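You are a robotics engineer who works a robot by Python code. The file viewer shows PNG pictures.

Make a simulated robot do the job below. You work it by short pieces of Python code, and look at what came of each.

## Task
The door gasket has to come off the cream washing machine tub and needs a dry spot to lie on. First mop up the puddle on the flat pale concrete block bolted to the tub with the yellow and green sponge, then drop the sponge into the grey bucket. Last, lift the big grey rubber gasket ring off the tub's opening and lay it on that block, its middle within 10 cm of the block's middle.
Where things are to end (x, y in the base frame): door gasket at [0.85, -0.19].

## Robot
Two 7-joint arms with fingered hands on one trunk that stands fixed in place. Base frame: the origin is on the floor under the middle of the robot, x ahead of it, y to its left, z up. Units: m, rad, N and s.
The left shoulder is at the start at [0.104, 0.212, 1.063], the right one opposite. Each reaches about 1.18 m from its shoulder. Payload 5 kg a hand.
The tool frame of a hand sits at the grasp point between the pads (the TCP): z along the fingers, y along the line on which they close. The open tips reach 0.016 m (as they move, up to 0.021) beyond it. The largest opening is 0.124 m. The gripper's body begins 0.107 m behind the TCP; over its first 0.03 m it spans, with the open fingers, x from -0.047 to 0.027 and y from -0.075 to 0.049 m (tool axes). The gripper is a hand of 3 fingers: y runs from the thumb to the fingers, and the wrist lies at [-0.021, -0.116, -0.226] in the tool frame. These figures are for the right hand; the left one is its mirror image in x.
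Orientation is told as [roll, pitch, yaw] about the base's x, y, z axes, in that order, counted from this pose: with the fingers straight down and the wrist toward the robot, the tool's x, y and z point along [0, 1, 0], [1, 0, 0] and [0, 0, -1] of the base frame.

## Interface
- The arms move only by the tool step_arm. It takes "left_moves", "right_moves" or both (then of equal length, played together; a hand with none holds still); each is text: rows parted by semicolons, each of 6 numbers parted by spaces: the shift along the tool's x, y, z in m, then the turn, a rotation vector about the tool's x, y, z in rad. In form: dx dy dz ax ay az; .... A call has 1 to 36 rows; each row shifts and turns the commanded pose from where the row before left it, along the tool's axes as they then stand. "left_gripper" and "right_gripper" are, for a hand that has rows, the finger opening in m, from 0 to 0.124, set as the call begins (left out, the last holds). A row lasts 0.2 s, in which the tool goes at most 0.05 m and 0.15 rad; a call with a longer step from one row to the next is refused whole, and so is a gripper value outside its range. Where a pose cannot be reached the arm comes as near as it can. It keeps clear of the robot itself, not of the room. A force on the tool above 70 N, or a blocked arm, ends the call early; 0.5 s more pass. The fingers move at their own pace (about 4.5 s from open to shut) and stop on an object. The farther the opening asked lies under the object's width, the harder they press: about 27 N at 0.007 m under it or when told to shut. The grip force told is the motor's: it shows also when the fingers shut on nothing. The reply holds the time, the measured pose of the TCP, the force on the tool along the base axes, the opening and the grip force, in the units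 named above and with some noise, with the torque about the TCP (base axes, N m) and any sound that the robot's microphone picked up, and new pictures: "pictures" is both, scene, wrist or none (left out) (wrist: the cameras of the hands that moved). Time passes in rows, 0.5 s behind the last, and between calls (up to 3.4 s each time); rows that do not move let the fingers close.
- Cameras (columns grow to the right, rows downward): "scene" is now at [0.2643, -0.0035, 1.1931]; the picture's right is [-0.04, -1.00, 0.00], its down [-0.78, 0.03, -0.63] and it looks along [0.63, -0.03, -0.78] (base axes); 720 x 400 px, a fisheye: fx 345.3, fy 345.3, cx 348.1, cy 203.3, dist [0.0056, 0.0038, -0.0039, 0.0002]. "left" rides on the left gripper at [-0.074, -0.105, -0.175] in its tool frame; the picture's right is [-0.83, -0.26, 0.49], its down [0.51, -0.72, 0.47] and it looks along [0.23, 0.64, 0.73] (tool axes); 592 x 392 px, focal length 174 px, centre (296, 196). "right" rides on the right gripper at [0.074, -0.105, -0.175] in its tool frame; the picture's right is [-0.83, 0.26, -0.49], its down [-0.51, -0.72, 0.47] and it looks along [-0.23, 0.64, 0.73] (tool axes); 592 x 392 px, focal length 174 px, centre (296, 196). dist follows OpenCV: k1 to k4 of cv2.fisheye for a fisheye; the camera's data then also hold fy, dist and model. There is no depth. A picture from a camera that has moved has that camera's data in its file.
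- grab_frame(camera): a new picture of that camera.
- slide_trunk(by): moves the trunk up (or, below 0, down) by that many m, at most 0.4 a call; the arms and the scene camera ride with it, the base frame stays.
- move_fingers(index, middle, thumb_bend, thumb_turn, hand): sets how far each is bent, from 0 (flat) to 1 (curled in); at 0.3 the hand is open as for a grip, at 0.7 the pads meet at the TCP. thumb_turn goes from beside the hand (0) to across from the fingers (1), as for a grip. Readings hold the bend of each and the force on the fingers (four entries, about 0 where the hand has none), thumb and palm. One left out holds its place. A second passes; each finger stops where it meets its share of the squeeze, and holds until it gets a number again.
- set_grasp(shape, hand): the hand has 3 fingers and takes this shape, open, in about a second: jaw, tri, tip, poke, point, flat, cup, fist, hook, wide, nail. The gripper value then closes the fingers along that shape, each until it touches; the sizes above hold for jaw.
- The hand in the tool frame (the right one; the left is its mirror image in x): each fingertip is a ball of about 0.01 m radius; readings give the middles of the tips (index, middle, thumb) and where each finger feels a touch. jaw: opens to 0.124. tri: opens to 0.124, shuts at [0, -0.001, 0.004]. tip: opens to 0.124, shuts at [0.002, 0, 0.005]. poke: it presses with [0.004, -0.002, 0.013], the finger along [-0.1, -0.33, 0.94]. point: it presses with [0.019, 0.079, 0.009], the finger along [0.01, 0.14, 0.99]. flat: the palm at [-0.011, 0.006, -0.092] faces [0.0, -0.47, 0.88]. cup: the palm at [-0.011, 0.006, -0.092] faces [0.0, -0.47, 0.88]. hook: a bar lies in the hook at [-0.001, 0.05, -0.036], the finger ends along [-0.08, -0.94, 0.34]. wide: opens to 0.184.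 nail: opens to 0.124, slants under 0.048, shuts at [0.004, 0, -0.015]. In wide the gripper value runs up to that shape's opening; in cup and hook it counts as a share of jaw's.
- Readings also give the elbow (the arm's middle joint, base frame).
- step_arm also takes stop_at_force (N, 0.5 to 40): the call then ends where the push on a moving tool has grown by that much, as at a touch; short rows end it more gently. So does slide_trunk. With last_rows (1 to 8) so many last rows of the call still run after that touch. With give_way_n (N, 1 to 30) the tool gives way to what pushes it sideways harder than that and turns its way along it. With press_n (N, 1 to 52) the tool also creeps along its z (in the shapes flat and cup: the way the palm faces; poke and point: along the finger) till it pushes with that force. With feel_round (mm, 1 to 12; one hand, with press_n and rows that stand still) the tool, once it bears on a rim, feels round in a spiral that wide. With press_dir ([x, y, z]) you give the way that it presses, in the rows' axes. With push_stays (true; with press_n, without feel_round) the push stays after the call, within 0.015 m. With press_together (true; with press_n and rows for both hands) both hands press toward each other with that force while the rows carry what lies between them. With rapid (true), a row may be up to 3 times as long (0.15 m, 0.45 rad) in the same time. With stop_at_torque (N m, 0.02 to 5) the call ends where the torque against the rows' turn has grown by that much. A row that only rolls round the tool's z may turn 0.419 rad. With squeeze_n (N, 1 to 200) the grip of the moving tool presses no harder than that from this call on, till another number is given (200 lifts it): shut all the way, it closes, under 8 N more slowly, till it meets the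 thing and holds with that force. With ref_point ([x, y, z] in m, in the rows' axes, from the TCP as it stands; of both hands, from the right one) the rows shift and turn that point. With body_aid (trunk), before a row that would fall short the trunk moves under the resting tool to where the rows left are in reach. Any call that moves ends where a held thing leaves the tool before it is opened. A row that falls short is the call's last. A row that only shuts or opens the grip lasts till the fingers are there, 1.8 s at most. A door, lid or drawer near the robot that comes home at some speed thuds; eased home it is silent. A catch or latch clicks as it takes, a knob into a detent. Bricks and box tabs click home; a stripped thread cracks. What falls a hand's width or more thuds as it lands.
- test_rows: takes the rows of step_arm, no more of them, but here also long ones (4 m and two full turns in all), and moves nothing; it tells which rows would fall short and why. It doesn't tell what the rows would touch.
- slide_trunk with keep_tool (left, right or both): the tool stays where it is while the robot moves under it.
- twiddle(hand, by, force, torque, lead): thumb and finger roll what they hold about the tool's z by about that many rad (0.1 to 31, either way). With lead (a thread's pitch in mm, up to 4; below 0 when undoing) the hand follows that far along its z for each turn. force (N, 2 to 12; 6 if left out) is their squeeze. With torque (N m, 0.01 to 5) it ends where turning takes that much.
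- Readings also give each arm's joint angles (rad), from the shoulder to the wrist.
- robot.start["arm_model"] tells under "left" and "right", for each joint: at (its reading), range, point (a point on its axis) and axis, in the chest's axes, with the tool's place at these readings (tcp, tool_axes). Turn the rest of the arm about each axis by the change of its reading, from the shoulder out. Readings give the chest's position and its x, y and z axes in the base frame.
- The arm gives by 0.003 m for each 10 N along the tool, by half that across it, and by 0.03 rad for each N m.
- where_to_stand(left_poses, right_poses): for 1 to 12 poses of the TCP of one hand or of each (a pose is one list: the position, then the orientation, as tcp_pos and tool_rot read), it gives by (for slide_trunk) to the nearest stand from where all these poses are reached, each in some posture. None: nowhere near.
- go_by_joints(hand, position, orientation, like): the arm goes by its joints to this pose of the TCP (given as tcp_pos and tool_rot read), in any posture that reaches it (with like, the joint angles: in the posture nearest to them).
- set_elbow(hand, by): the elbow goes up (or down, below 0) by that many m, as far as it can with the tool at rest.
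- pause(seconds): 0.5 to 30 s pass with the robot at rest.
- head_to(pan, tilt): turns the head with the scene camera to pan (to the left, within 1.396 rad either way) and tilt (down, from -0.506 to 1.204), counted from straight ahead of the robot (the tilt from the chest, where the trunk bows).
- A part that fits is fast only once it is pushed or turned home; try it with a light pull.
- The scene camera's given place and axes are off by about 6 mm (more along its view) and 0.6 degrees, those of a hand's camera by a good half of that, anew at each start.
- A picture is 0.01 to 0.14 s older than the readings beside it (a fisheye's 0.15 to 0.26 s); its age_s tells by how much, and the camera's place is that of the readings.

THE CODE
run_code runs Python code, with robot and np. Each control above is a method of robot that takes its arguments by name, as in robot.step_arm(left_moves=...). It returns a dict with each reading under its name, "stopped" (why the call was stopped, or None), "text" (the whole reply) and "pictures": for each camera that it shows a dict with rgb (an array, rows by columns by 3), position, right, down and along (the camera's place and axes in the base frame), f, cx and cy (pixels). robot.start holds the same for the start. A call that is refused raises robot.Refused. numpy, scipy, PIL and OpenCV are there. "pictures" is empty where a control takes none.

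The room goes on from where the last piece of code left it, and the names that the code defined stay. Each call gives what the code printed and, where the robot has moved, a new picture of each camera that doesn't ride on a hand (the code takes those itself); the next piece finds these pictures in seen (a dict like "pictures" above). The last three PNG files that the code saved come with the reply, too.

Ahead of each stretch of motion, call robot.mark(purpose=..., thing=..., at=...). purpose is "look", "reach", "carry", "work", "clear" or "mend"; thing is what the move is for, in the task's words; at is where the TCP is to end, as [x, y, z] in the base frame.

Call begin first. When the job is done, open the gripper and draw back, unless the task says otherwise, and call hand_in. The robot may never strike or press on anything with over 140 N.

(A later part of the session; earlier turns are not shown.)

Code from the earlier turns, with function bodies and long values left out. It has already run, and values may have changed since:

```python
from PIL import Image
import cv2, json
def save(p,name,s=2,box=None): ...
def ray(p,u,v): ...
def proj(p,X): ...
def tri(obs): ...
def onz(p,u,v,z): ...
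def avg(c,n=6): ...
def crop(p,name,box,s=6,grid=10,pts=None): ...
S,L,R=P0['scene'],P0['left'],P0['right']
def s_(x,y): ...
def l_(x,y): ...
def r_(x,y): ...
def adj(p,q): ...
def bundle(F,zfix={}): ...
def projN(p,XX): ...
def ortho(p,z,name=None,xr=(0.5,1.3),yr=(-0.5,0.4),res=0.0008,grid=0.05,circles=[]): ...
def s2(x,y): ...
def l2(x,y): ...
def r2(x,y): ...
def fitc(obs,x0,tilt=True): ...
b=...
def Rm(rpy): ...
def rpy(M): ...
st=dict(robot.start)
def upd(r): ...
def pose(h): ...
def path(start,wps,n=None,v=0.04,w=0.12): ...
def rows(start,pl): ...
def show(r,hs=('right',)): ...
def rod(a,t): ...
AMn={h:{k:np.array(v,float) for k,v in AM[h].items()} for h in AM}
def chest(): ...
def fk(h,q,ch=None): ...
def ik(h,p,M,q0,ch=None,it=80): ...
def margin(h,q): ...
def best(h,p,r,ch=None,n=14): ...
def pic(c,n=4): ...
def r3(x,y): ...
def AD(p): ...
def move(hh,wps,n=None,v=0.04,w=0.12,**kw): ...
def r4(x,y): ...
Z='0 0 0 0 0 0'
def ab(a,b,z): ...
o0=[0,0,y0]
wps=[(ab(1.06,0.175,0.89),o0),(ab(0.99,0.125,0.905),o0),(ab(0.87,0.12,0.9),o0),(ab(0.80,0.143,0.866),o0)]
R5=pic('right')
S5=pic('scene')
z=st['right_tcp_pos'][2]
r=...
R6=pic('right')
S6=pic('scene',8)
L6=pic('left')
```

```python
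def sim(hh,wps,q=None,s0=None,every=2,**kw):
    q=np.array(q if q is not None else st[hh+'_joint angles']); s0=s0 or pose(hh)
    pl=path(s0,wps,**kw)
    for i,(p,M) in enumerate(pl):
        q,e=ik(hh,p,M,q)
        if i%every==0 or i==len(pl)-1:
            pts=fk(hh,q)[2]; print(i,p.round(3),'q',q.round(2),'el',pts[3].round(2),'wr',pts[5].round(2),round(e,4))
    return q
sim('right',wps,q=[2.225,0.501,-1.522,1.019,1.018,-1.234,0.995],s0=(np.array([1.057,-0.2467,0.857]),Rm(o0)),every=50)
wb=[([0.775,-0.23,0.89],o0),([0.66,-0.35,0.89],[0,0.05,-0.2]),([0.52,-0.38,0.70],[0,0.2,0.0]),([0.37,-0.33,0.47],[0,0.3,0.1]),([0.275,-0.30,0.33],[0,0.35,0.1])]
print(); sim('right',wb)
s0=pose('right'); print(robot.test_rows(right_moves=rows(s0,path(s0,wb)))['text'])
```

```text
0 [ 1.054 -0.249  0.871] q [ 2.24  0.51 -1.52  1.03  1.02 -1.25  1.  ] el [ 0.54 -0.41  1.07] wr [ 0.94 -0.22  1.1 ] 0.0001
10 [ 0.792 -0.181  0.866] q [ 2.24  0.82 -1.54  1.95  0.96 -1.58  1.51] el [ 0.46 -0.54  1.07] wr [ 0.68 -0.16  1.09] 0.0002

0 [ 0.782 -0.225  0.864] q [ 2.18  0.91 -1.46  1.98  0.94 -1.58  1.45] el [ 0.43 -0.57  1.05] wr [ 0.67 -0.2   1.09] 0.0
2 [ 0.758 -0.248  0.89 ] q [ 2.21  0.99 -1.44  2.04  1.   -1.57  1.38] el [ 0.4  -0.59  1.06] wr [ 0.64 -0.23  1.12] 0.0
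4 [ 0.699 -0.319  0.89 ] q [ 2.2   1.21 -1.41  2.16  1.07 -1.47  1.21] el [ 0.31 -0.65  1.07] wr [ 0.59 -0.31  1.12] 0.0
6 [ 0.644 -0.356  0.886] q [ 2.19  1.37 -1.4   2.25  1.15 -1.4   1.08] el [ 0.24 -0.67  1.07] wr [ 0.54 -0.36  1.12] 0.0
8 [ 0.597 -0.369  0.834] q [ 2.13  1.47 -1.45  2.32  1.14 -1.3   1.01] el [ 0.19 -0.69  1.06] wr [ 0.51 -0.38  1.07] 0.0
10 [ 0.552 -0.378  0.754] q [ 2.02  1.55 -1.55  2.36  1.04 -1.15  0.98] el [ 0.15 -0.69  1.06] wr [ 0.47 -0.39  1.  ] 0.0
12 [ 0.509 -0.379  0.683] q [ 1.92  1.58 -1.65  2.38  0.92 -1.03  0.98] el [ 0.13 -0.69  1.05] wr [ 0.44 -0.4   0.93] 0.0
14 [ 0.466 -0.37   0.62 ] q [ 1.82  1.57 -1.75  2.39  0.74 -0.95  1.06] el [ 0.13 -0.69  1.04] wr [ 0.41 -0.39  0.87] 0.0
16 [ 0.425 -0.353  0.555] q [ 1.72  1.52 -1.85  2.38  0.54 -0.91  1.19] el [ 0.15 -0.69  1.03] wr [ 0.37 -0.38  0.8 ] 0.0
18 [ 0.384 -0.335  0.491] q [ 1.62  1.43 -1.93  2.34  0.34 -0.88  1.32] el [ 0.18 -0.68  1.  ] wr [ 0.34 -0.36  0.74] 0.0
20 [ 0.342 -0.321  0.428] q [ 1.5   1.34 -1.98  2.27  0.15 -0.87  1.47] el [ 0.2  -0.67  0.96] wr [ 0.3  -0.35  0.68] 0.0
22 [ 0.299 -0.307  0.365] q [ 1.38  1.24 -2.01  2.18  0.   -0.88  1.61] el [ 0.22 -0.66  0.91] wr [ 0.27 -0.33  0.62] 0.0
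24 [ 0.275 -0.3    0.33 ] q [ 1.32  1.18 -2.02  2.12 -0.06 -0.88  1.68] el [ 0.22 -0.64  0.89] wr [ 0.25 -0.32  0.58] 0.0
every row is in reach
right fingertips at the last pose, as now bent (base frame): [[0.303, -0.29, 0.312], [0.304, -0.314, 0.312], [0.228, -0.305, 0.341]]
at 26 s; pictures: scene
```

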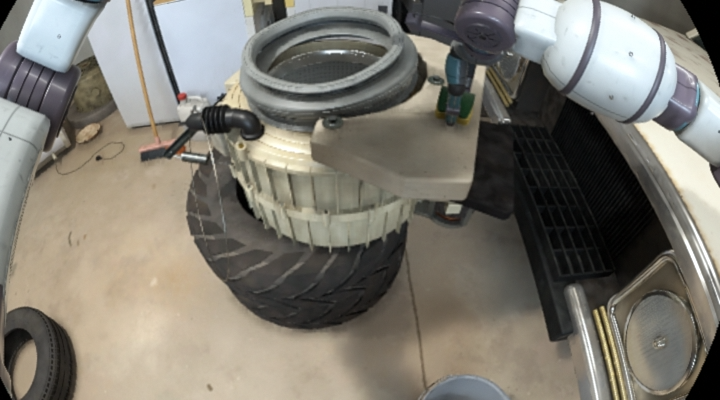

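```python
robot.mark(purpose='carry',thing='sponge to the grey bucket',at=[0.275,-0.30,0.33])
r=move('right',[([0.775,-0.228,0.89],o0),([0.68,-0.29,0.91],[0,0.0,-0.2]),([0.58,-0.34,0.89],[0,0.1,0.1])],v=0.035)
R7=pic('right'); S7=pic('scene',8); L7=pic('left',8)
save(R7,'r.png'); crop(L7,'l.png',(380,160,560,340),6)
ims=[ortho(AD(p),0.83,None,(0.6,0.95),(-0.32,-0.08),0.0006) for p in (L,L7,R7,S7)]
Image.fromarray(np.hstack(ims)).save('o.png')
```

```text
t 28.3 stopped None
right {'tcp_pos': [0.58, -0.339, 0.8864], 'tool_rot': [0.0, 0.103, 0.1], 'ft_force': [0.4, 0.3, 0.2], 'moment': [-0.02, -0.03, 0.01], 'width': 0.0589, 'finger_force': 0.4, 'shape': 'jaw', 'bend': [0.53, 0.54, 0.46, 0.99], 'finger forces': [0.1, 0.1, 0.0, 0.0, 0.0, 0.0], 'fingertips': [[0.0084, 0.0354, 0.006], [-0.0162, 0.0325, 0.0061], [0.0001, -0.0487, 0.0038]], 'joint angles': [2.19, 1.478, -1.379, 2.351, 1.297, -1.299, 0.81], 'elbow': [0.1835, -0.6836, 1.0704]}
at 29 s; pictures: scene, r.png, l.png, o.png
```

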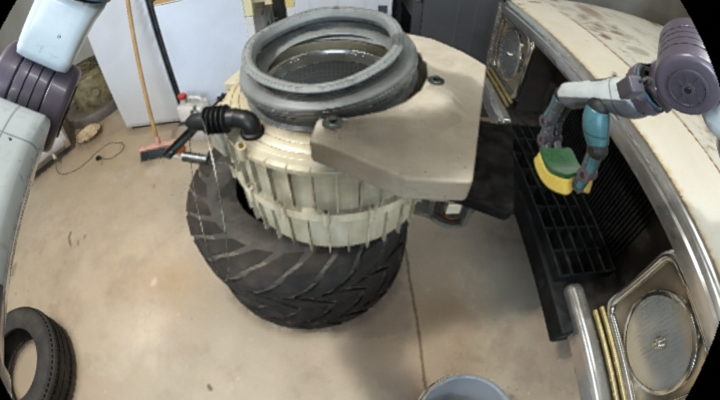

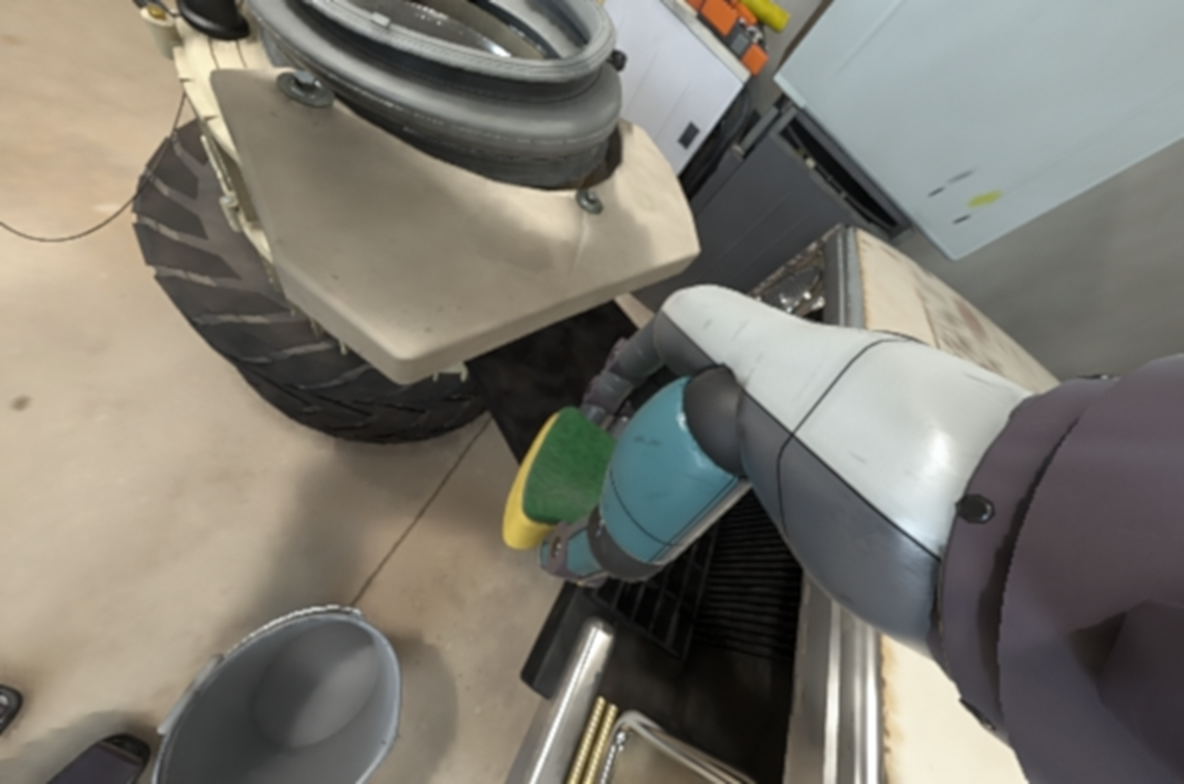

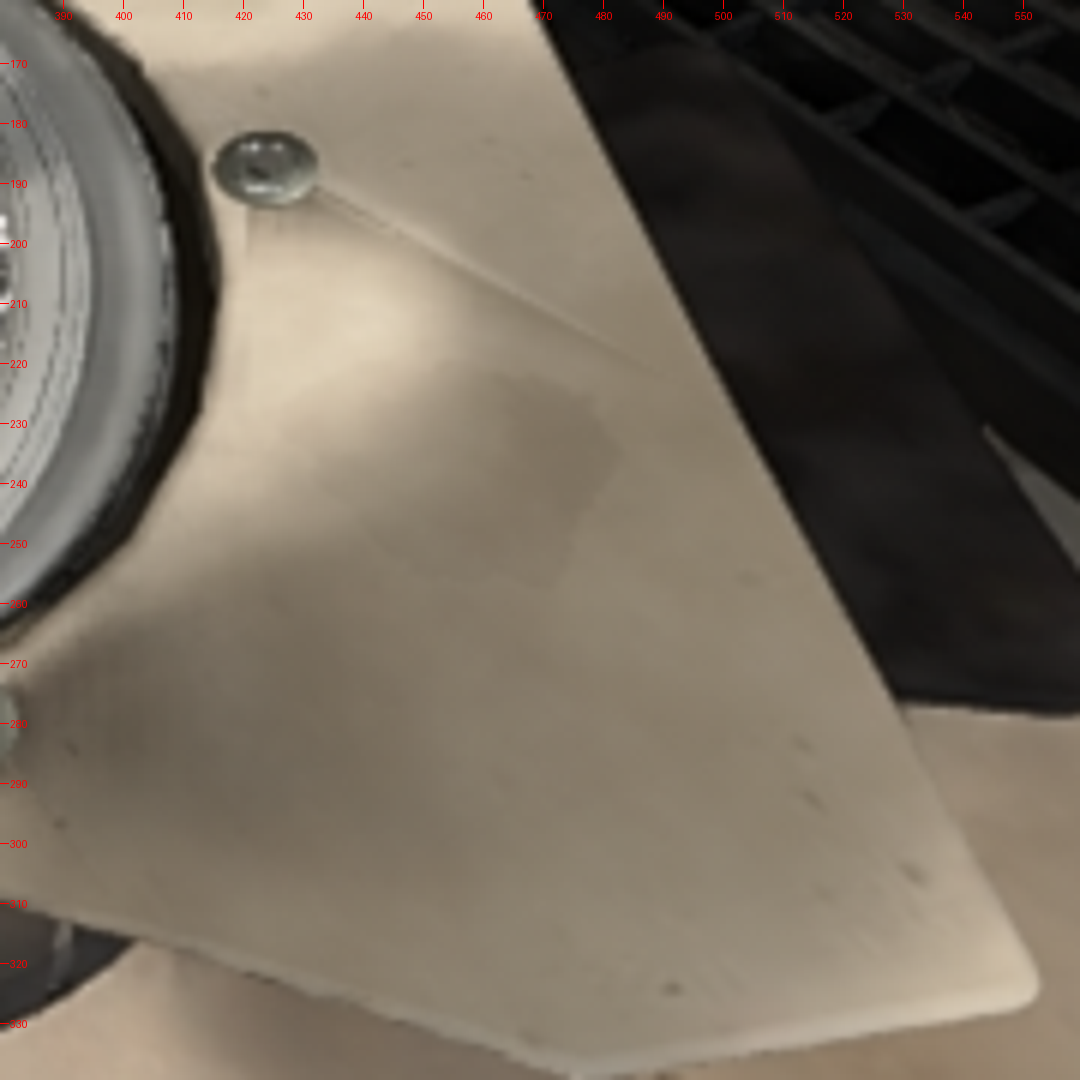

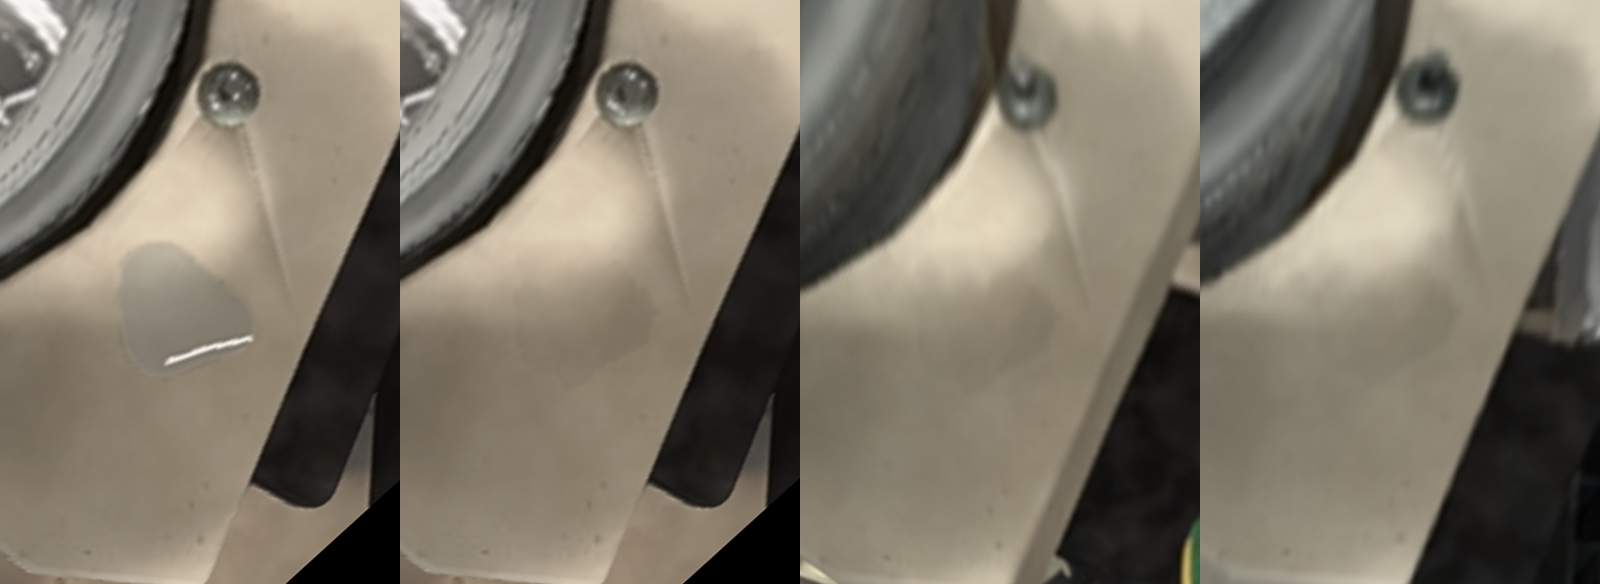

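```python
robot.mark(purpose='look',thing='grey bucket',at=[float(v) for v in st['right_tcp_pos']])
r=upd(robot.head_to(pan=-1.3,tilt=0.95)); print(r['t'],r['head pan, tilt'])
S8=pic('scene'); L8=pic('left',8); print({k:v for k,v in S8.items() if k!='rgb'})
save(S8,'s.png'); 
ims=[ortho(AD(p),0.83,None,(0.6,0.95),(-0.32,-0.08),0.0006) for p in (L,L7,L8)]
Image.fromarray(np.clip((np.hstack(ims).astype(float)-90)*2.5,0,255).astype(np.uint8)).save('o.png')
```

```text
30.5 [-1.302, 0.949]
{'position': array([ 0.2048, -0.0734,  1.1897]), 'right': array([-0.964, -0.266,  0.   ]), 'down': array([-0.2163,  0.7839, -0.582 ]), 'along': array([ 0.1548, -0.5611, -0.8132]), 'f': 345.3, 'cx': 348.1, 'cy': 203.3, 'fy': 345.3, 'dist': array([ 0.0056,  0.0038, -0.0039,  0.0002]), 'model': 'fisheye', 'age_s': 0.241, 'cam': 'scene'}
at 30 s; pictures: scene, s.png, o.png
```

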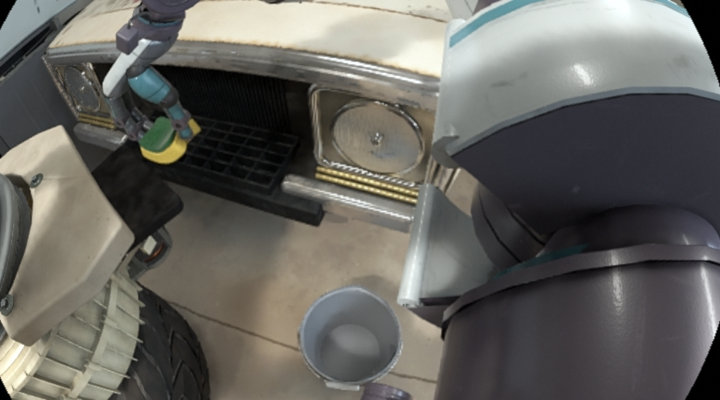

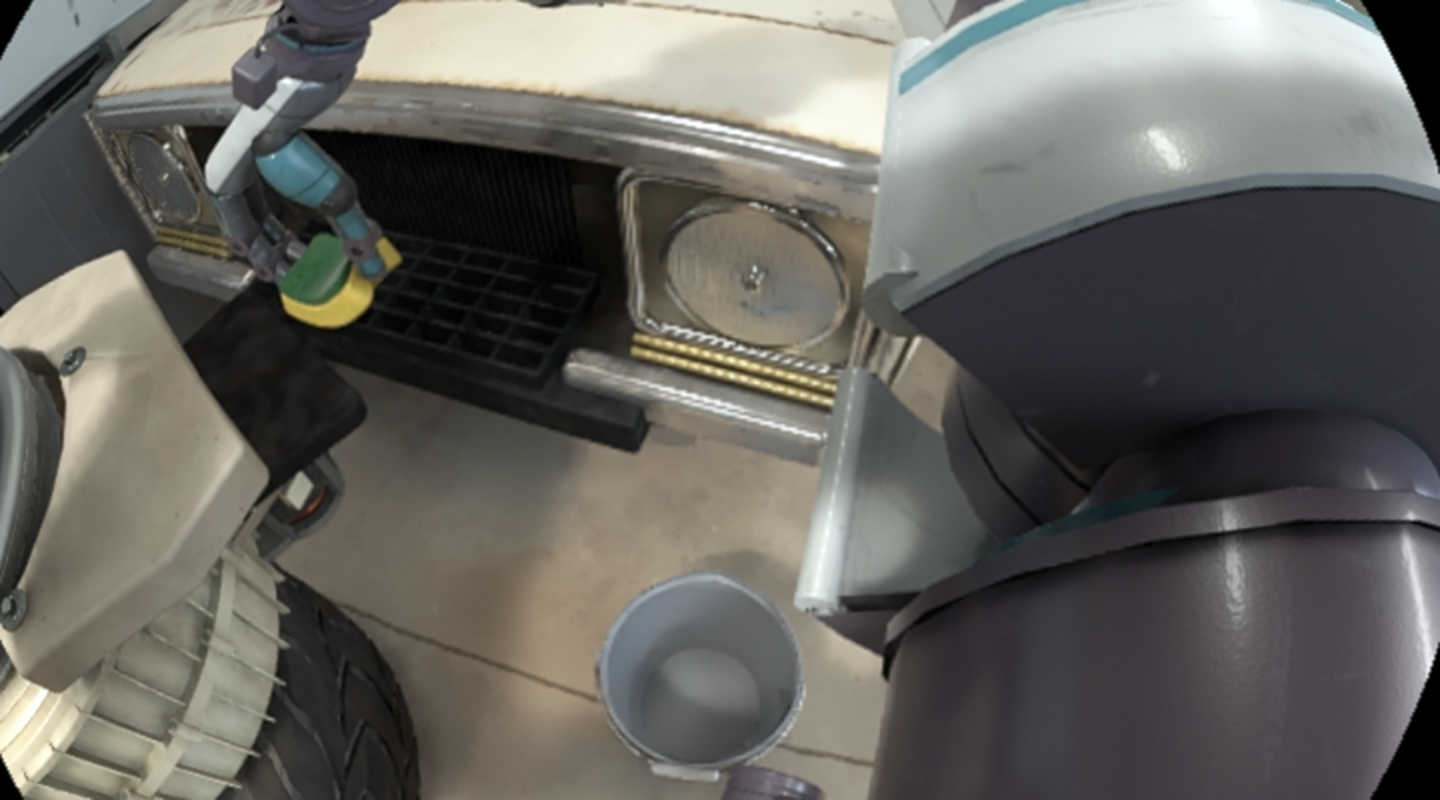

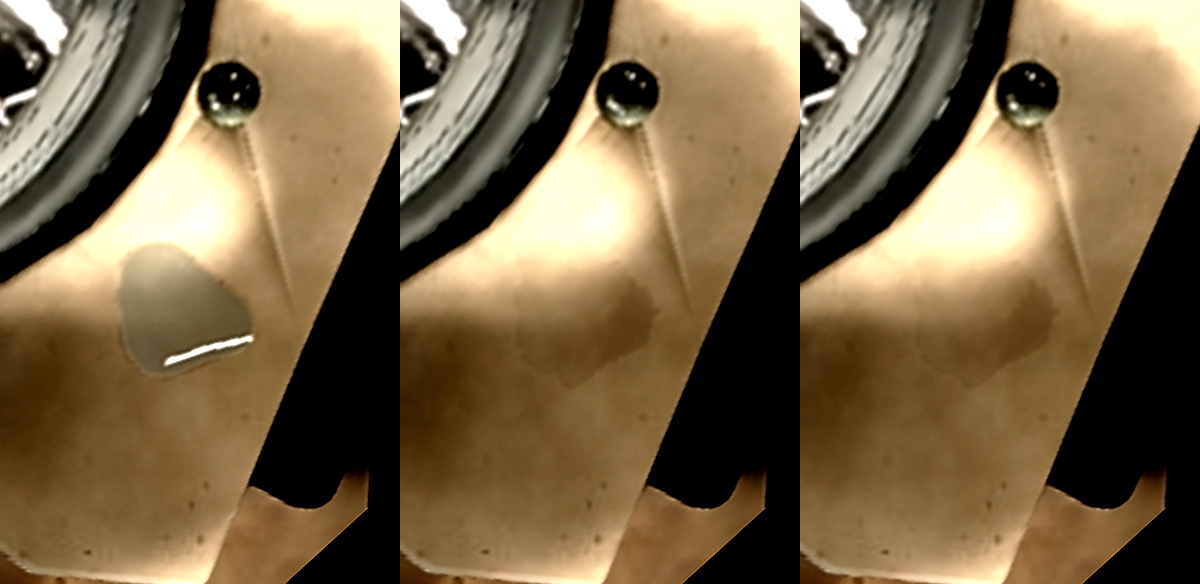

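```python
def mark_ratio(p):
    g=p['rgb'].astype(float).mean(2)
    return g[230:240,468:478].mean()/g[232:242,485:493].mean(), g[248:254,458:468].mean()/g[259:265,458:468].mean()
print(mark_ratio(L7),mark_ratio(L8))
a8=AD(S8); a0=AD(S); a7=AD(R7)
print('lamp',tri([(a8,377,137),(a0,659,343)]),'frame',tri([(a8,313,86),(a0,668,252)]))
bb=[(a8,x/2-.5,y/2-.5) for x,y in [(602,665),(630,605),(700,575),(770,605),(800,665),(780,725),(700,765),(630,735)]]+[(a7,x/2-.5,y/2-.5) for x,y in [(158,775),(190,705),(250,643),(330,612),(385,640),(399,700),(385,755)]]
print(fitc(b+bb,[0.27,-0.3,0.27,0.13,0.01,0.01],False)); print(fitc(bb,[0.27,-0.3,0.27,0.13,0.01,0.01],False))
for z in (0.8,0.85,0.88,0.9):
    print(z,[onz(a8,x/2,y/2,z)[:2] for x,y in [(875,155),(650,105),(400,83)]],[onz(a7,x/2,y/2,z)[:2] for x,y in [(882,640),(884,775)]],[onz(a7,x/2,y/2,z)[:2] for x,y in [(803,590),(790,775)]])
```

```text
(np.float64(0.918931380526173), np.float64(0.9779191616766468)) (np.float64(0.9236390602352782), np.float64(0.9773807875178877))
lamp (array([ 0.3029, -0.6758,  0.6256]), [array([0.2, 0.3]), array([ 0.2, -0.4])]) frame (array([ 0.4772, -0.7223,  0.7159]), [array([-0.1, -0.3]), array([-0.2,  0.3])])
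(array([ 0.2695, -0.2978,  0.2681,  0.1352,  0.01  ,  0.01  ]), array([-0.4,  0.5,  0.9,  1.5,  0.4,  0.4,  0.1, -0.8,  0.4, -0.1, -1.1, -0.5, -0. , -0.5, -1. , -0.6,  0.1,  1. ,  0.6, -0.4, -0.7, -0.5, -0.1, -0.1, -0.3,
       -0.3,  0.8, -0.4,  0.5, -0.2,  0.4, -0.5, -0.7, -1. ,  0.5,  2.2,  0.1,  0.1,  1.6]))
(array([ 0.2697, -0.2992,  0.2623,  0.1365,  0.01  ,  0.01  ]), array([-0.4, -0.4,  0.7, -0.6,  0.3, -0.5,  0.2, -0.7,  0.2, -0.5,  0.5,  1.8, -0.8, -0.7,  1.1]))
0.8 [array([ 0.1887, -0.7145]), array([ 0.4501, -0.7461]), array([ 0.8176, -0.7649])] [array([ 0.6419, -0.7667]), array([ 0.5258, -0.751 ])] [array([ 0.6375, -0.6386]), array([ 0.4918, -0.6296])]
0.85 [array([ 0.1914, -0.6332]), array([ 0.42  , -0.6609]), array([ 0.7416, -0.6773])] [array([ 0.6131, -0.6761]), array([ 0.5185, -0.6632])] [array([ 0.6095, -0.5717]), array([ 0.4908, -0.5643])]
0.88 [array([ 0.193 , -0.5844]), array([ 0.402 , -0.6097]), array([ 0.696 , -0.6247])] [array([ 0.5958, -0.6216]), array([ 0.5141, -0.6106])] [array([ 0.5927, -0.5315]), array([ 0.4902, -0.5252])]
0.9 [array([ 0.1941, -0.5519]), array([ 0.39  , -0.5756]), array([ 0.6656, -0.5897])] [array([ 0.5843, -0.5854]), array([ 0.5112, -0.5754])] [array([ 0.5815, -0.5047]), array([ 0.4898, -0.499 ])]
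at 30 s; pictures: none, as the robot has not moved
```

```python
r=upd(robot.pause(seconds=5)); print(r['t'],r.get('right_mean force'))
L9=pic('left',12); print(mark_ratio(L9))
ims=[ortho(AD(p),0.83,None,(0.68,0.85),(-0.28,-0.11),0.0004) for p in (L7,L8,L9)]
Image.fromarray(np.clip((np.hstack(ims).astype(float)-100)*4,0,255).astype(np.uint8)).save('o.png')
g=[cv2.GaussianBlur(i.astype(float).mean(2),(0,0),4) for i in ims]
rat=g[2]/g[0]; rat/=np.median(rat); print(rat.min(),rat.max())
Image.fromarray(np.clip(128+(rat-1)*3000,0,255).astype(np.uint8)).save('d.png')
for p in (L7,L8,L9):
    G=p['rgb'].astype(float).mean(2); print(G[233:237,474:492].mean(0).round(1)); print('   ',G[250:262,460:468].mean(1).round(1))
```

```text
35.5 [0.07, 0.02, -0.12]
(np.float64(0.9382014413060553), np.float64(0.9905903281681568))
0.8078707518816616 1.2195027861258436
[112.2 112.2 111.9 112.  112.5 113.2 113.2 113.8 115.3 118.3 121.3 121.8 122.5 123.1 123.7 123.2 122.5 121.8]
    [115.8 116.3 116.8 117.7 117.8 118.3 119.7 121.1 120.7 120.2 119.6 119.1]
[113.2 113.  113.  113.  113.2 113.9 114.4 114.7 115.8 119.  121.8 122.7 123.  123.7 124.4 124.3 123.4 122.2]
    [117.3 117.8 118.5 119.2 119.3 119.5 120.8 122.  121.9 121.5 121.1 120.6]
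[113.8 113.5 113.4 113.3 113.8 114.5 114.6 114.8 115.8 117.8 120.  120.6 121.6 122.3 122.6 122.6 121.4 121. ]
    [117.3 117.7 118.5 119.1 119.4 119.6 119.7 120.5 120.2 119.8 119.5 118.9]
at 36 s; pictures: scene, o.png, d.png
```

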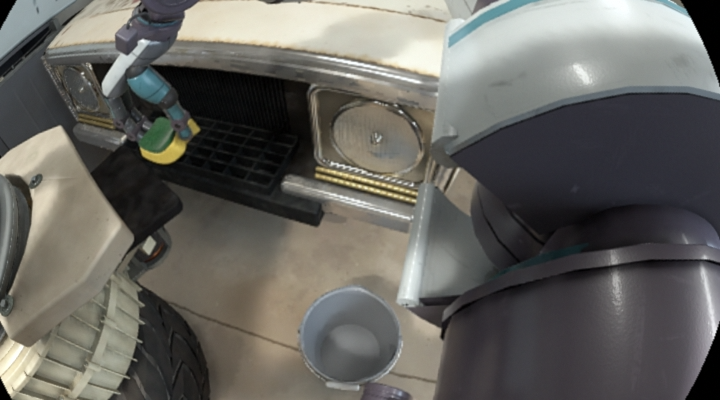

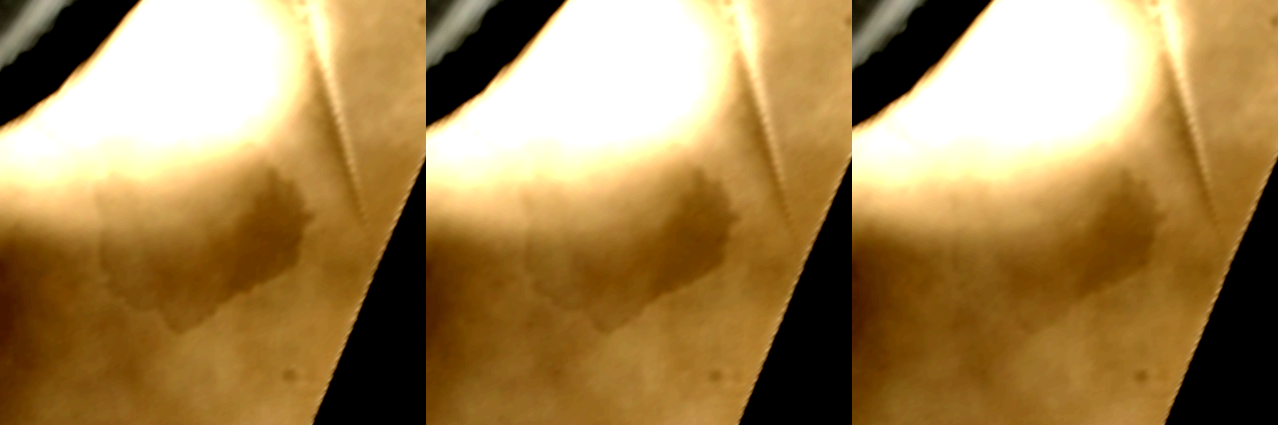

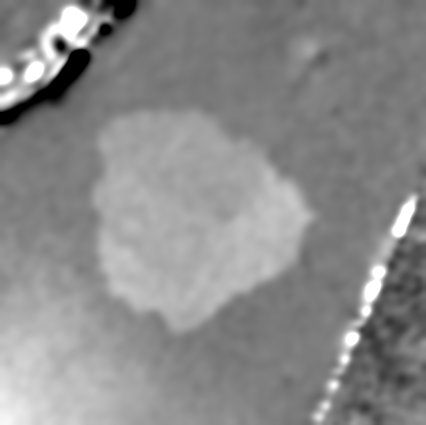

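```python
aR=AD(R)
for z in (0.74,0.77,0.8):
    print(z,[onz(aR,x/2,y/2,z)[:2] for x,y in [(598,620),(556,775)]],[onz(a7,x/2,y/2,z)[:2] for x,y in [(803,590),(783,775)]],[onz(a8,x/2,y/2,z)[:2] for x,y in [(865,215),(620,165)]])
def cardist(pts):
    seg=np.concatenate([np.linspace(pts[i],pts[i+1],12) for i in (2,3,4,5)])
    d=np.stack([np.maximum(0.11-seg[:,0],0),np.maximum(seg[:,1]+0.655,0),np.maximum(seg[:,2]-0.83,0)],1)
    return np.linalg.norm(d,axis=1).min()
for z in (0.36,0.42,0.48):
  for o in ([0,0,0.1],[0,0.4,0.1],[0,0,1.0],[0,0.3,1.2],[0.3,0.3,1.2],[0.4,0,1.2],[0.5,0.3,0.3],[0.3,-0.3,0.6]):
    q=np.array(st['right_joint angles']); dm=9;mm=9
    for p,M in path(pose('right'),[([0.42,-0.32,0.68],list((np.array(o)+[0,0.1,0.1])/2)),([0.27,-0.298,z],o)]):
        q,e=ik('right',p,M,q); pts=fk('right',q)[2]; dm=min(dm,cardist(pts)); mm=min(mm,margin('right',q))
    print(z,o,'car',round(dm,3),'margin',round(mm,2),q.round(2),pts[3].round(2),round(e,4))
```

```text
0.74 [array([ 0.5804, -0.694 ]), array([ 0.3979, -0.6809])] [array([ 0.6711, -0.719 ]), array([ 0.4904, -0.6984])] [array([ 0.1873, -0.6838]), array([ 0.475 , -0.7008])]
0.77 [array([ 0.5752, -0.6771]), array([ 0.4019, -0.6647])] [array([ 0.6543, -0.6788]), array([ 0.49  , -0.6601])] [array([ 0.1889, -0.6434]), array([ 0.4577, -0.6593])]
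0.8 [array([ 0.5701, -0.6602]), array([ 0.4059, -0.6484])] [array([ 0.6375, -0.6386]), array([ 0.4896, -0.6218])] [array([ 0.1904, -0.603 ]), array([ 0.4404, -0.6178])]
0.36 [0, 0, 0.1] car 0.058 margin 0.0 [ 1.56  1.09 -2.53  2.17 -0.66 -1.19  2.21] [ 0.28 -0.63  0.89] 0.0
0.36 [0, 0.4, 0.1] car 0.067 margin 0.0 [ 1.63  1.15 -2.34  2.19 -0.   -0.9   1.76] [ 0.27 -0.64  0.92] 0.0
0.36 [0, 0, 1.0] car 0.04 margin 0.0 [ 1.48  1.3  -2.24  2.08 -0.9  -0.33  1.59] [ 0.2  -0.67  0.94] 0.0001
0.36 [0, 0.3, 1.2] car 0.053 margin 0.0 [ 1.46  1.24 -2.09  2.15  0.24 -0.53  0.4 ] [ 0.23 -0.66  0.92] 0.0
0.36 [0.3, 0.3, 1.2] car 0.051 margin 0.04 [ 1.52  1.22 -2.06  2.03  1.05 -0.44 -0.14] [ 0.24 -0.65  0.93] 0.0
0.36 [0.4, 0, 1.2] car 0.029 margin 0.04 [ 1.38  1.28 -1.94  1.89  2.25 -0.35 -1.41] [ 0.21 -0.66  0.93] 0.0
0.36 [0.5, 0.3, 0.3] car 0.028 margin 0.0 [ 1.22  1.34 -1.89  2.   -0.25 -0.16  1.88] [ 0.17 -0.67  0.94] 0.0002
0.36 [0.3, -0.3, 0.6] car 0.029 margin 0.0 [ 1.59  1.19 -2.56  1.89 -1.73 -0.81  2.83] [ 0.25 -0.65  0.92] 0.0
0.42 [0, 0, 0.1] car 0.067 margin 0.0 [ 1.64  1.21 -2.56  2.31 -0.65 -1.17  2.1 ] [ 0.25 -0.65  0.94] 0.0
0.42 [0, 0.4, 0.1] car 0.081 margin 0.0 [ 1.74  1.25 -2.38  2.33  0.06 -0.95  1.67] [ 0.25 -0.66  0.96] 0.0
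0.42 [0, 0, 1.0] car 0.055 margin 0.0 [ 1.66  1.41 -2.35  2.22 -0.68 -0.3   1.35] [ 0.18 -0.68  0.99] 0.0001
0.42 [0, 0.3, 1.2] car 0.069 margin 0.0 [ 1.52  1.34 -2.08  2.28  0.35 -0.59  0.28] [ 0.2  -0.67  0.96] 0.0
0.42 [0.3, 0.3, 1.2] car 0.062 margin 0.05 [ 1.56  1.33 -2.02  2.17  1.08 -0.54 -0.16] [ 0.21 -0.67  0.96] 0.0002
0.42 [0.4, 0, 1.2] car 0.037 margin 0.05 [ 1.52  1.37 -2.02  2.03  2.11 -0.37 -1.24] [ 0.19 -0.68  0.97] 0.0001
0.42 [0.5, 0.3, 0.3] car 0.043 margin 0.0 [ 1.44  1.44 -2.06  2.14  0.01 -0.18  1.64] [ 0.16 -0.68  0.99] 0.0001
0.42 [0.3, -0.3, 0.6] car 0.026 margin 0.0 [ 1.69  1.35 -2.57  2.03 -1.79 -0.67  2.82] [ 0.19 -0.68  0.98] 0.0
0.48 [0, 0, 0.1] car 0.084 margin 0.0 [ 1.72  1.36 -2.57  2.45 -0.63 -1.13  1.97] [ 0.2  -0.68  0.98] 0.0
0.48 [0, 0.4, 0.1] car 0.101 margin 0.0 [ 1.87  1.36 -2.43  2.46  0.15 -0.99  1.56] [ 0.21 -0.68  1.  ] 0.0
0.48 [0, 0, 1.0] car 0.082 margin 0.0 [ 1.87  1.56 -2.47  2.34 -0.24 -0.25  0.88] [ 0.12 -0.69  1.03] 0.0002
0.48 [0, 0.3, 1.2] car 0.09 margin 0.0 [ 1.58  1.45 -2.06  2.41  0.48 -0.65  0.16] [ 0.17 -0.68  1.  ] 0.0
0.48 [0.3, 0.3, 1.2] car 0.081 margin 0.05 [ 1.61  1.43 -1.97  2.29  1.14 -0.63 -0.19] [ 0.18 -0.68  0.99] 0.0
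0.48 [0.4, 0, 1.2] car 0.059 margin 0.05 [ 1.61  1.48 -2.02  2.15  1.98 -0.44 -1.09] [ 0.16 -0.69  1.01] 0.0
0.48 [0.5, 0.3, 0.3] car 0.072 margin 0.01 [ 1.64  1.56 -2.18  2.26  0.45 -0.22  1.19] [ 0.12 -0.69  1.03] 0.0001
0.48 [0.3, -0.3, 0.6] car 0.048 margin 0.0 [ 1.8   1.55 -2.57  2.17  1.22  0.49 -0.26] [ 0.12 -0.69  1.02] 0.0
at 36 s; pictures: none, as the robot has not moved
```

```python
from itertools import product
prof=np.concatenate([np.linspace([-0.65,0.4],[-0.65,0.785],40),np.linspace([-0.65,0.785],[-0.68,0.83],10),np.linspace([-0.68,0.83],[-0.85,0.89],20)])
def cardist(pts):
    seg=np.concatenate([np.linspace(pts[i],pts[i+1],12) for i in (2,3,4,5)]+[np.linspace(pts[3],pts[5],20)])
    d=np.linalg.norm(seg[:,None,1:]-prof[None],axis=2).min(1)
    return np.hypot(d,np.maximum(0.11-seg[:,0],0)).min()
out=[]
for z,ro,pi,ya in product((0.42,),(0,-0.25,-0.5),(0.4,0.7,1.0),(0.1,0.6)):
    o=[ro,pi,ya]
    q=np.array(st['right_joint angles']); dm=9;mm=9
    for p,M in path(pose('right'),[([0.46,-0.33,0.65],list((np.array(o)+[0,0.1,0.1])/2)),([0.275,-0.295,z],o)]):
        q,e=ik('right',p,M,q); pts=fk('right',q)[2]; dm=min(dm,cardist(pts)); mm=min(mm,margin('right',q))
    print(z,o,'car',round(dm,3),'margin',round(mm,2),q.round(2),pts[3].round(2),pts[4].round(2),pts[5].round(2),round(e,4))
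```

```text
0.42 [0, 0.4, 0.1] car 0.085 margin 0.04 [ 1.42  1.31 -2.    2.32  0.12 -0.96  1.52] [ 0.2  -0.67  0.94] [ 0.23 -0.57  0.84] [ 0.26 -0.32  0.67] 0.0
0.42 [0, 0.4, 0.6] car 0.086 margin 0.07 [ 1.44  1.31 -2.    2.31  0.21 -0.83  0.97] [ 0.2  -0.67  0.94] [ 0.23 -0.57  0.84] [ 0.27 -0.32  0.67] 0.0
0.42 [0, 0.7, 0.1] car 0.087 margin 0.1 [ 1.5   1.24 -1.94  2.24  0.66 -1.02  1.22] [ 0.24 -0.65  0.93] [ 0.28 -0.56  0.83] [ 0.33 -0.31  0.67] 0.0002
0.42 [0, 0.7, 0.6] car 0.087 margin 0.12 [ 1.51  1.17 -1.96  2.25  0.63 -1.09  0.8 ] [ 0.26 -0.64  0.91] [ 0.3  -0.54  0.82] [ 0.33 -0.28  0.67] 0.0002
0.42 [0, 1.0, 0.1] car 0.088 margin 0.15 [ 1.55  1.13 -1.91  2.08  1.09 -1.14  1.  ] [ 0.28 -0.63  0.91] [ 0.33 -0.54  0.81] [ 0.4  -0.3   0.64] 0.0002
0.42 [0, 1.0, 0.6] car 0.092 margin 0.15 [ 1.56  1.02 -1.95  2.12  0.94 -1.31  0.72] [ 0.32 -0.6   0.88] [ 0.35 -0.5   0.79] [ 0.39 -0.24  0.64] 0.0002
0.42 [-0.25, 0.4, 0.1] car 0.075 margin 0.01 [ 1.4   1.18 -2.01  2.35  0.09 -1.3   1.45] [ 0.24 -0.64  0.9 ] [ 0.25 -0.53  0.8 ] [ 0.25 -0.26  0.67] 0.0
0.42 [-0.25, 0.4, 0.6] car 0.078 margin 0.03 [ 1.4   1.22 -2.03  2.36 -0.02 -1.13  1.01] [ 0.23 -0.65  0.91] [ 0.24 -0.54  0.81] [ 0.24 -0.28  0.67] 0.0
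0.42 [-0.25, 0.7, 0.1] car 0.083 margin 0.08 [ 1.5   1.12 -1.96  2.26  0.55 -1.3   1.22] [ 0.27 -0.63  0.9 ] [ 0.3  -0.52  0.8 ] [ 0.33 -0.25  0.67] 0.0002
0.42 [-0.25, 0.7, 0.6] car 0.079 margin 0.08 [ 1.48  1.08 -2.    2.3   0.41 -1.32  0.84] [ 0.28 -0.62  0.88] [ 0.3  -0.51  0.79] [ 0.3  -0.23  0.67] 0.0
0.42 [-0.25, 1.0, 0.1] car 0.091 margin 0.13 [ 1.55  1.03 -1.93  2.11  0.95 -1.35  1.01] [ 0.31 -0.61  0.88] [ 0.35 -0.5   0.79] [ 0.4  -0.25  0.64] 0.0002
0.42 [-0.25, 1.0, 0.6] car 0.098 margin 0.13 [ 1.55  0.94 -1.99  2.17  0.75 -1.48  0.74] [ 0.34 -0.58  0.86] [ 0.36 -0.47  0.77] [ 0.36 -0.2   0.64] 0.0
0.42 [-0.5, 0.4, 0.1] car 0.073 margin 0.0 [ 1.4   1.02 -2.06  2.33  0.07 -1.61  1.39] [ 0.28 -0.61  0.85] [ 0.28 -0.49  0.77] [ 0.24 -0.21  0.66] 0.0
0.42 [-0.5, 0.4, 0.6] car 0.067 margin 0.0 [ 1.38  1.09 -2.13  2.36 -0.2  -1.43  1.  ] [ 0.26 -0.62  0.87] [ 0.25 -0.51  0.78] [ 0.2  -0.24  0.66] 0.0
0.42 [-0.5, 0.7, 0.1] car 0.086 margin 0.06 [ 1.48  0.99 -1.99  2.26  0.47 -1.56  1.2 ] [ 0.31 -0.6   0.86] [ 0.32 -0.48  0.77] [ 0.31 -0.2   0.65] 0.0002
0.42 [-0.5, 0.7, 0.6] car 0.082 margin 0.04 [ 1.45  0.98 -2.06  2.31  0.21 -1.55  0.83] [ 0.3  -0.59  0.85] [ 0.3  -0.47  0.76] [ 0.26 -0.2   0.65] 0.0
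0.42 [-0.5, 1.0, 0.1] car 0.101 margin 0.12 [ 1.54  0.92 -1.97  2.12  0.84 -1.54  1.  ] [ 0.34 -0.57  0.86] [ 0.37 -0.46  0.77] [ 0.38 -0.19  0.63] 0.0002
0.42 [-0.5, 1.0, 0.6] car 0.103 margin 0.11 [ 1.52  0.85 -2.06  2.19  0.58 -1.65  0.72] [ 0.35 -0.55  0.83] [ 0.36 -0.43  0.75] [ 0.32 -0.16  0.63] 0.0
at 36 s; pictures: none, as the robot has not moved
```

```python
q0=np.array(st['right_joint angles'])
def ikfix(hh,p,M,q,j,val):
    rg=AMn[hh]['range'][j].copy(); AMn[hh]['range'][j]=[val,val]
    try: return ik(hh,p,M,q,it=200)
    finally: AMn[hh]['range'][j]=rg
for z,o in product((0.33,0.40),([0,0.5,0.3],[0,0.8,0.4],[-0.25,0.7,0.2],[-0.2,0.9,0.4])):
    q1,e=ikfix('right',np.array([0.275,-0.295,z]),Rm(o),[1.9,1.0,-2.45,2.2,0.5,-1.1,1.2],2,-2.45)
    F_=[fk('right',q0+t*(q1-q0)) for t in np.linspace(0,1,11)]
    xs=np.array([f[0] for f in F_]); d=xs[-1]-xs[0]; d/=np.linalg.norm(d); dev=np.linalg.norm(np.cross(xs-xs[0],d),axis=1).max()
    print(z,o,q1.round(2),round(e,4),'dev',dev.round(2),'car',np.round([cardist(f[2]) for f in F_[2::2]],3),F_[-1][2][3].round(2),F_[-1][2][5].round(2),xs[5].round(2))
```

```text
0.33 [0, 0.5, 0.3] [ 1.73  1.02 -2.45  2.09  0.15 -0.81  1.59] 0.0 dev 0.12 car [0.206 0.173 0.138 0.116 0.104] [ 0.33 -0.61  0.91] [ 0.29 -0.31  0.58] [ 0.54 -0.31  0.57]
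0.33 [0, 0.8, 0.4] [ 1.8   0.88 -2.45  2.    0.72 -0.82  1.19] 0.0 dev 0.11 car [0.208 0.18  0.151 0.137 0.135] [ 0.39 -0.57  0.91] [ 0.36 -0.28  0.57] [ 0.52 -0.27  0.57]
0.33 [-0.25, 0.7, 0.2] [ 1.76  0.84 -2.45  2.06  0.5  -1.05  1.46] 0.0001 dev 0.11 car [0.207 0.179 0.151 0.137 0.138] [ 0.39 -0.55  0.89] [ 0.32 -0.25  0.58] [ 0.52 -0.28  0.56]
0.33 [-0.2, 0.9, 0.4] [ 1.79  0.76 -2.45  1.98  0.78 -1.02  1.14] 0.0 dev 0.11 car [0.208 0.182 0.158 0.151 0.161] [ 0.42 -0.53  0.89] [ 0.36 -0.23  0.56] [ 0.51 -0.27  0.56]
0.4 [0, 0.5, 0.3] [ 1.83  1.14 -2.45  2.26  0.23 -0.88  1.46] 0.0 dev 0.1 car [0.209 0.183 0.15  0.125 0.109] [ 0.3  -0.64  0.95] [ 0.29 -0.31  0.65] [ 0.52 -0.31  0.6 ]
0.4 [0, 0.8, 0.4] [ 1.91  0.98 -2.45  2.16  0.76 -0.92  1.14] 0.0001 dev 0.1 car [0.21  0.19  0.163 0.146 0.138] [ 0.37 -0.6   0.95] [ 0.36 -0.28  0.64] [ 0.51 -0.28  0.6 ]
0.4 [-0.25, 0.7, 0.2] [ 1.86  0.93 -2.45  2.22  0.53 -1.14  1.41] 0.0 dev 0.09 car [0.209 0.188 0.162 0.146 0.139] [ 0.38 -0.58  0.93] [ 0.32 -0.25  0.65] [ 0.5  -0.29  0.6 ]
0.4 [-0.2, 0.9, 0.4] [ 1.9   0.84 -2.45  2.14  0.8  -1.11  1.13] 0.0001 dev 0.1 car [0.21  0.191 0.169 0.159 0.161] [ 0.41 -0.55  0.93] [ 0.36 -0.23  0.63] [ 0.5  -0.27  0.6 ]
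at 36 s; pictures: none, as the robot has not moved
```

```python
print('plate',tri([(a0,507,217),(aR,206,252),(AD(L),568,274),(a8,182,207)]))
blk=np.array([[0.6,-0.204],[0.985,-0.371],[1.158,-0.191],[0.7065,0.048],[0.606,-0.098]],np.float32)
def blockdist(pts):
    out=[]
    for p in pts:
        d=max(-cv2.pointPolygonTest(blk,(float(p[0]),float(p[1])),True),0); out.append(np.hypot(d,max(p[2]-0.83,0.76-p[2],0)))
    return np.round(out,2)
hp=np.array([[0,0,0.03],[0.03,0.09,-0.05],[0.03,0.05,-0.12],[0.074,-0.105,-0.175],[-0.021,-0.116,-0.226]])
ob=[-0.1,0.75,0.3]; pb=np.array([0.28,-0.295,0.34])
qb,e=ikfix('right',pb,Rm(ob),[1.9,1.0,-2.45,2.2,0.5,-1.1,1.2],2,-2.45); print(qb,e)
for t in np.linspace(0,1,11):
    x,N,pts,_=fk('right',q0+t*(qb-q0)); print(x.round(2),blockdist(x+hp@N.T),round(cardist(pts),3))
print(x+hp@N.T, x+N@[0,-0.007,0.015])
```

```text
plate (array([ 0.6396, -0.3432,  0.6705]), [array([ 0. , -0.5]), array([0.5, 1.3]), array([-4.6,  1.6]), array([-0.8, -2.4])])
[ 1.8094  0.8892 -2.45    2.0503  0.6099 -0.9096  1.3204] 0.00011085467105740667
[ 0.58 -0.34  0.89] [0.14 0.12 0.19 0.28 0.36] 0.222
[ 0.59 -0.33  0.83] [0.12 0.05 0.12 0.22 0.3 ] 0.216
[ 0.58 -0.31  0.76] [0.11 0.03 0.06 0.16 0.24] 0.208
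[ 0.57 -0.3   0.7 ] [0.14 0.05 0.03 0.11 0.18] 0.199
[ 0.55 -0.29  0.64] [0.18 0.11 0.04 0.09 0.14] 0.181
[ 0.52 -0.28  0.57] [0.24 0.18 0.1  0.11 0.12] 0.166
[ 0.49 -0.27  0.52] [0.31 0.25 0.17 0.14 0.13] 0.153
[ 0.44 -0.27  0.46] [0.37 0.31 0.23 0.2  0.16] 0.144
[ 0.39 -0.28  0.42] [0.44 0.38 0.3  0.26 0.2 ] 0.138
[ 0.34 -0.28  0.37] [0.5  0.44 0.37 0.32 0.26] 0.135
[ 0.28 -0.3   0.34] [0.57 0.51 0.43 0.39 0.32] 0.136
[[ 0.2614 -0.3039  0.3182]
 [ 0.3631 -0.2329  0.3129]
 [ 0.3784 -0.2208  0.3911]
 [ 0.2882 -0.1971  0.5336]
 [ 0.3461 -0.2728  0.5852]] [ 0.2658 -0.301   0.3339]
at 36 s; pictures: none, as the robot has not moved
```

```python
w1=[([0.44,-0.335,0.66],[-0.03,0.45,0.2])]
q=np.array(st['right_joint angles'])
for p,M in path(pose('right'),w1):
    q,e=ik('right',p,M,q); x,N,pts,_=fk('right',q); print(x.round(2),blockdist(x+hp@N.T),round(cardist(pts),3),q.round(2),(x+hp@N.T)[1].round(2))
qb,e=ikfix('right',np.array([0.285,-0.292,0.335]),Rm(ob),qb,2,-2.45)
print()
for t in np.linspace(0,1,6):
    x,N,pts,_=fk('right',q+t*(qb-q)); print(x.round(2),blockdist(x+hp@N.T),round(cardist(pts),3))
s0=pose('right'); print(robot.test_rows(right_moves=rows(s0,path(s0,w1)))['text'])
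```

```text
[ 0.57 -0.34  0.88] [0.14 0.1  0.18 0.27 0.35] 0.221 [ 2.18  1.48 -1.39  2.36  1.29 -1.3   0.82] [ 0.67 -0.3   0.91]
[ 0.56 -0.34  0.85] [0.14 0.09 0.15 0.26 0.33] 0.218 [ 2.15  1.49 -1.42  2.38  1.27 -1.29  0.82] [ 0.65 -0.3   0.89]
[ 0.54 -0.34  0.82] [0.15 0.07 0.13 0.24 0.31] 0.214 [ 2.11  1.51 -1.45  2.4   1.25 -1.27  0.81] [ 0.63 -0.3   0.85]
[ 0.52 -0.34  0.79] [0.16 0.08 0.11 0.22 0.29] 0.211 [ 2.07  1.51 -1.49  2.42  1.22 -1.26  0.81] [ 0.61 -0.29  0.81]
[ 0.5  -0.34  0.76] [0.18 0.08 0.09 0.21 0.28] 0.207 [ 2.03  1.51 -1.53  2.43  1.18 -1.25  0.81] [ 0.59 -0.29  0.78]
[ 0.48 -0.34  0.73] [0.2  0.09 0.09 0.21 0.26] 0.203 [ 1.98  1.51 -1.58  2.44  1.14 -1.23  0.82] [ 0.58 -0.29  0.74]
[ 0.46 -0.34  0.69] [0.22 0.11 0.1  0.2  0.25] 0.195 [ 1.94  1.5  -1.62  2.44  1.1  -1.22  0.82] [ 0.56 -0.29  0.71]
[ 0.45 -0.34  0.67] [0.24 0.13 0.1  0.2  0.24] 0.185 [ 1.91  1.49 -1.65  2.43  1.07 -1.21  0.82] [ 0.54 -0.28  0.68]
[ 0.44 -0.34  0.66] [0.25 0.14 0.11 0.21 0.23] 0.18 [ 1.89  1.48 -1.67  2.43  1.06 -1.2   0.83] [ 0.53 -0.28  0.67]

[ 0.44 -0.34  0.66] [0.25 0.14 0.11 0.21 0.23] 0.18
[ 0.43 -0.31  0.59] [0.29 0.2  0.13 0.19 0.2 ] 0.153
[ 0.41 -0.29  0.52] [0.35 0.27 0.2  0.21 0.19] 0.134
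[ 0.37 -0.28  0.45] [0.42 0.36 0.28 0.25 0.21] 0.126
[ 0.33 -0.28  0.39] [0.5  0.43 0.36 0.32 0.26] 0.127
[ 0.29 -0.29  0.34] [0.57 0.51 0.43 0.38 0.31] 0.139
every row is in reach
right fingertips at the last pose, as now bent (base frame): [[0.467, -0.324, 0.64], [0.471, -0.347, 0.642], [0.396, -0.346, 0.679]]
at 36 s; pictures: scene
```

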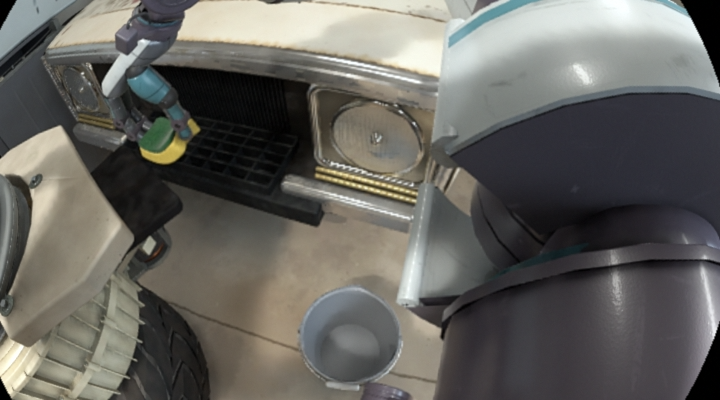

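```python
pb=[0.278,-0.294,0.335]
qb,e=ikfix('right',np.array(pb),Rm(ob),qb,2,-2.45)
robot.mark(purpose='carry',thing='sponge to the grey bucket',at=pb)
r=move('right',w1)
qmid=list(st['right_joint angles'])
if r['stopped'] is None and np.abs(np.array(qmid)-q).max()<0.2:
    try:
        r=upd(robot.go_by_joints(hand='right',position=pb,orientation=ob,like=[float(v) for v in qb])); show(r)
    except robot.Refused as ex: print('refused',ex)
R9=pic('right'); save(R9,'r.png')
```

```text
t 37.8 stopped None
right {'tcp_pos': [0.4405, -0.3371, 0.6609], 'tool_rot': [-0.035, 0.447, 0.202], 'ft_force': [-1.0, 0.3, 0.2], 'moment': [-0.02, 0.03, 0.01], 'width': 0.0588, 'finger_force': 0.3, 'shape': 'jaw', 'bend': [0.53, 0.54, 0.47, 0.99], 'finger forces': [0.0, 0.0, 0.1, 0.1, 0.1, 0.0], 'fingertips': [[0.0084, 0.0354, 0.006], [-0.0162, 0.0325, 0.0061], [0.0001, -0.0487, 0.0038]], 'joint angles': [1.801, 1.492, -1.571, 2.426, 1.056, -1.208, 0.81], 'elbow': [0.1715, -0.6855, 1.0351]}
t 40.3 stopped None
right {'tcp_pos': [0.2776, -0.2941, 0.3356], 'tool_rot': [-0.099, 0.753, 0.301], 'ft_force': [0.2, -0.7, -0.4], 'moment': [-0.01, 0.01, 0.01], 'width': 0.0588, 'finger_force': 0.3, 'shape': 'jaw', 'bend': [0.53, 0.54, 0.47, 0.99], 'finger forces': [0.1, 0.0, 0.0, 0.0, 0.1, 0.0], 'fingertips': [[0.0084, 0.0354, 0.006], [-0.0162, 0.0325, 0.0061], [0.0001, -0.0487, 0.0038]], 'joint angles': [1.744, 0.923, -2.37, 2.039, 0.611, -0.934, 1.264], 'elbow': [0.3641, -0.5793, 0.8988]}
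at 40 s; pictures: scene, r.png
```

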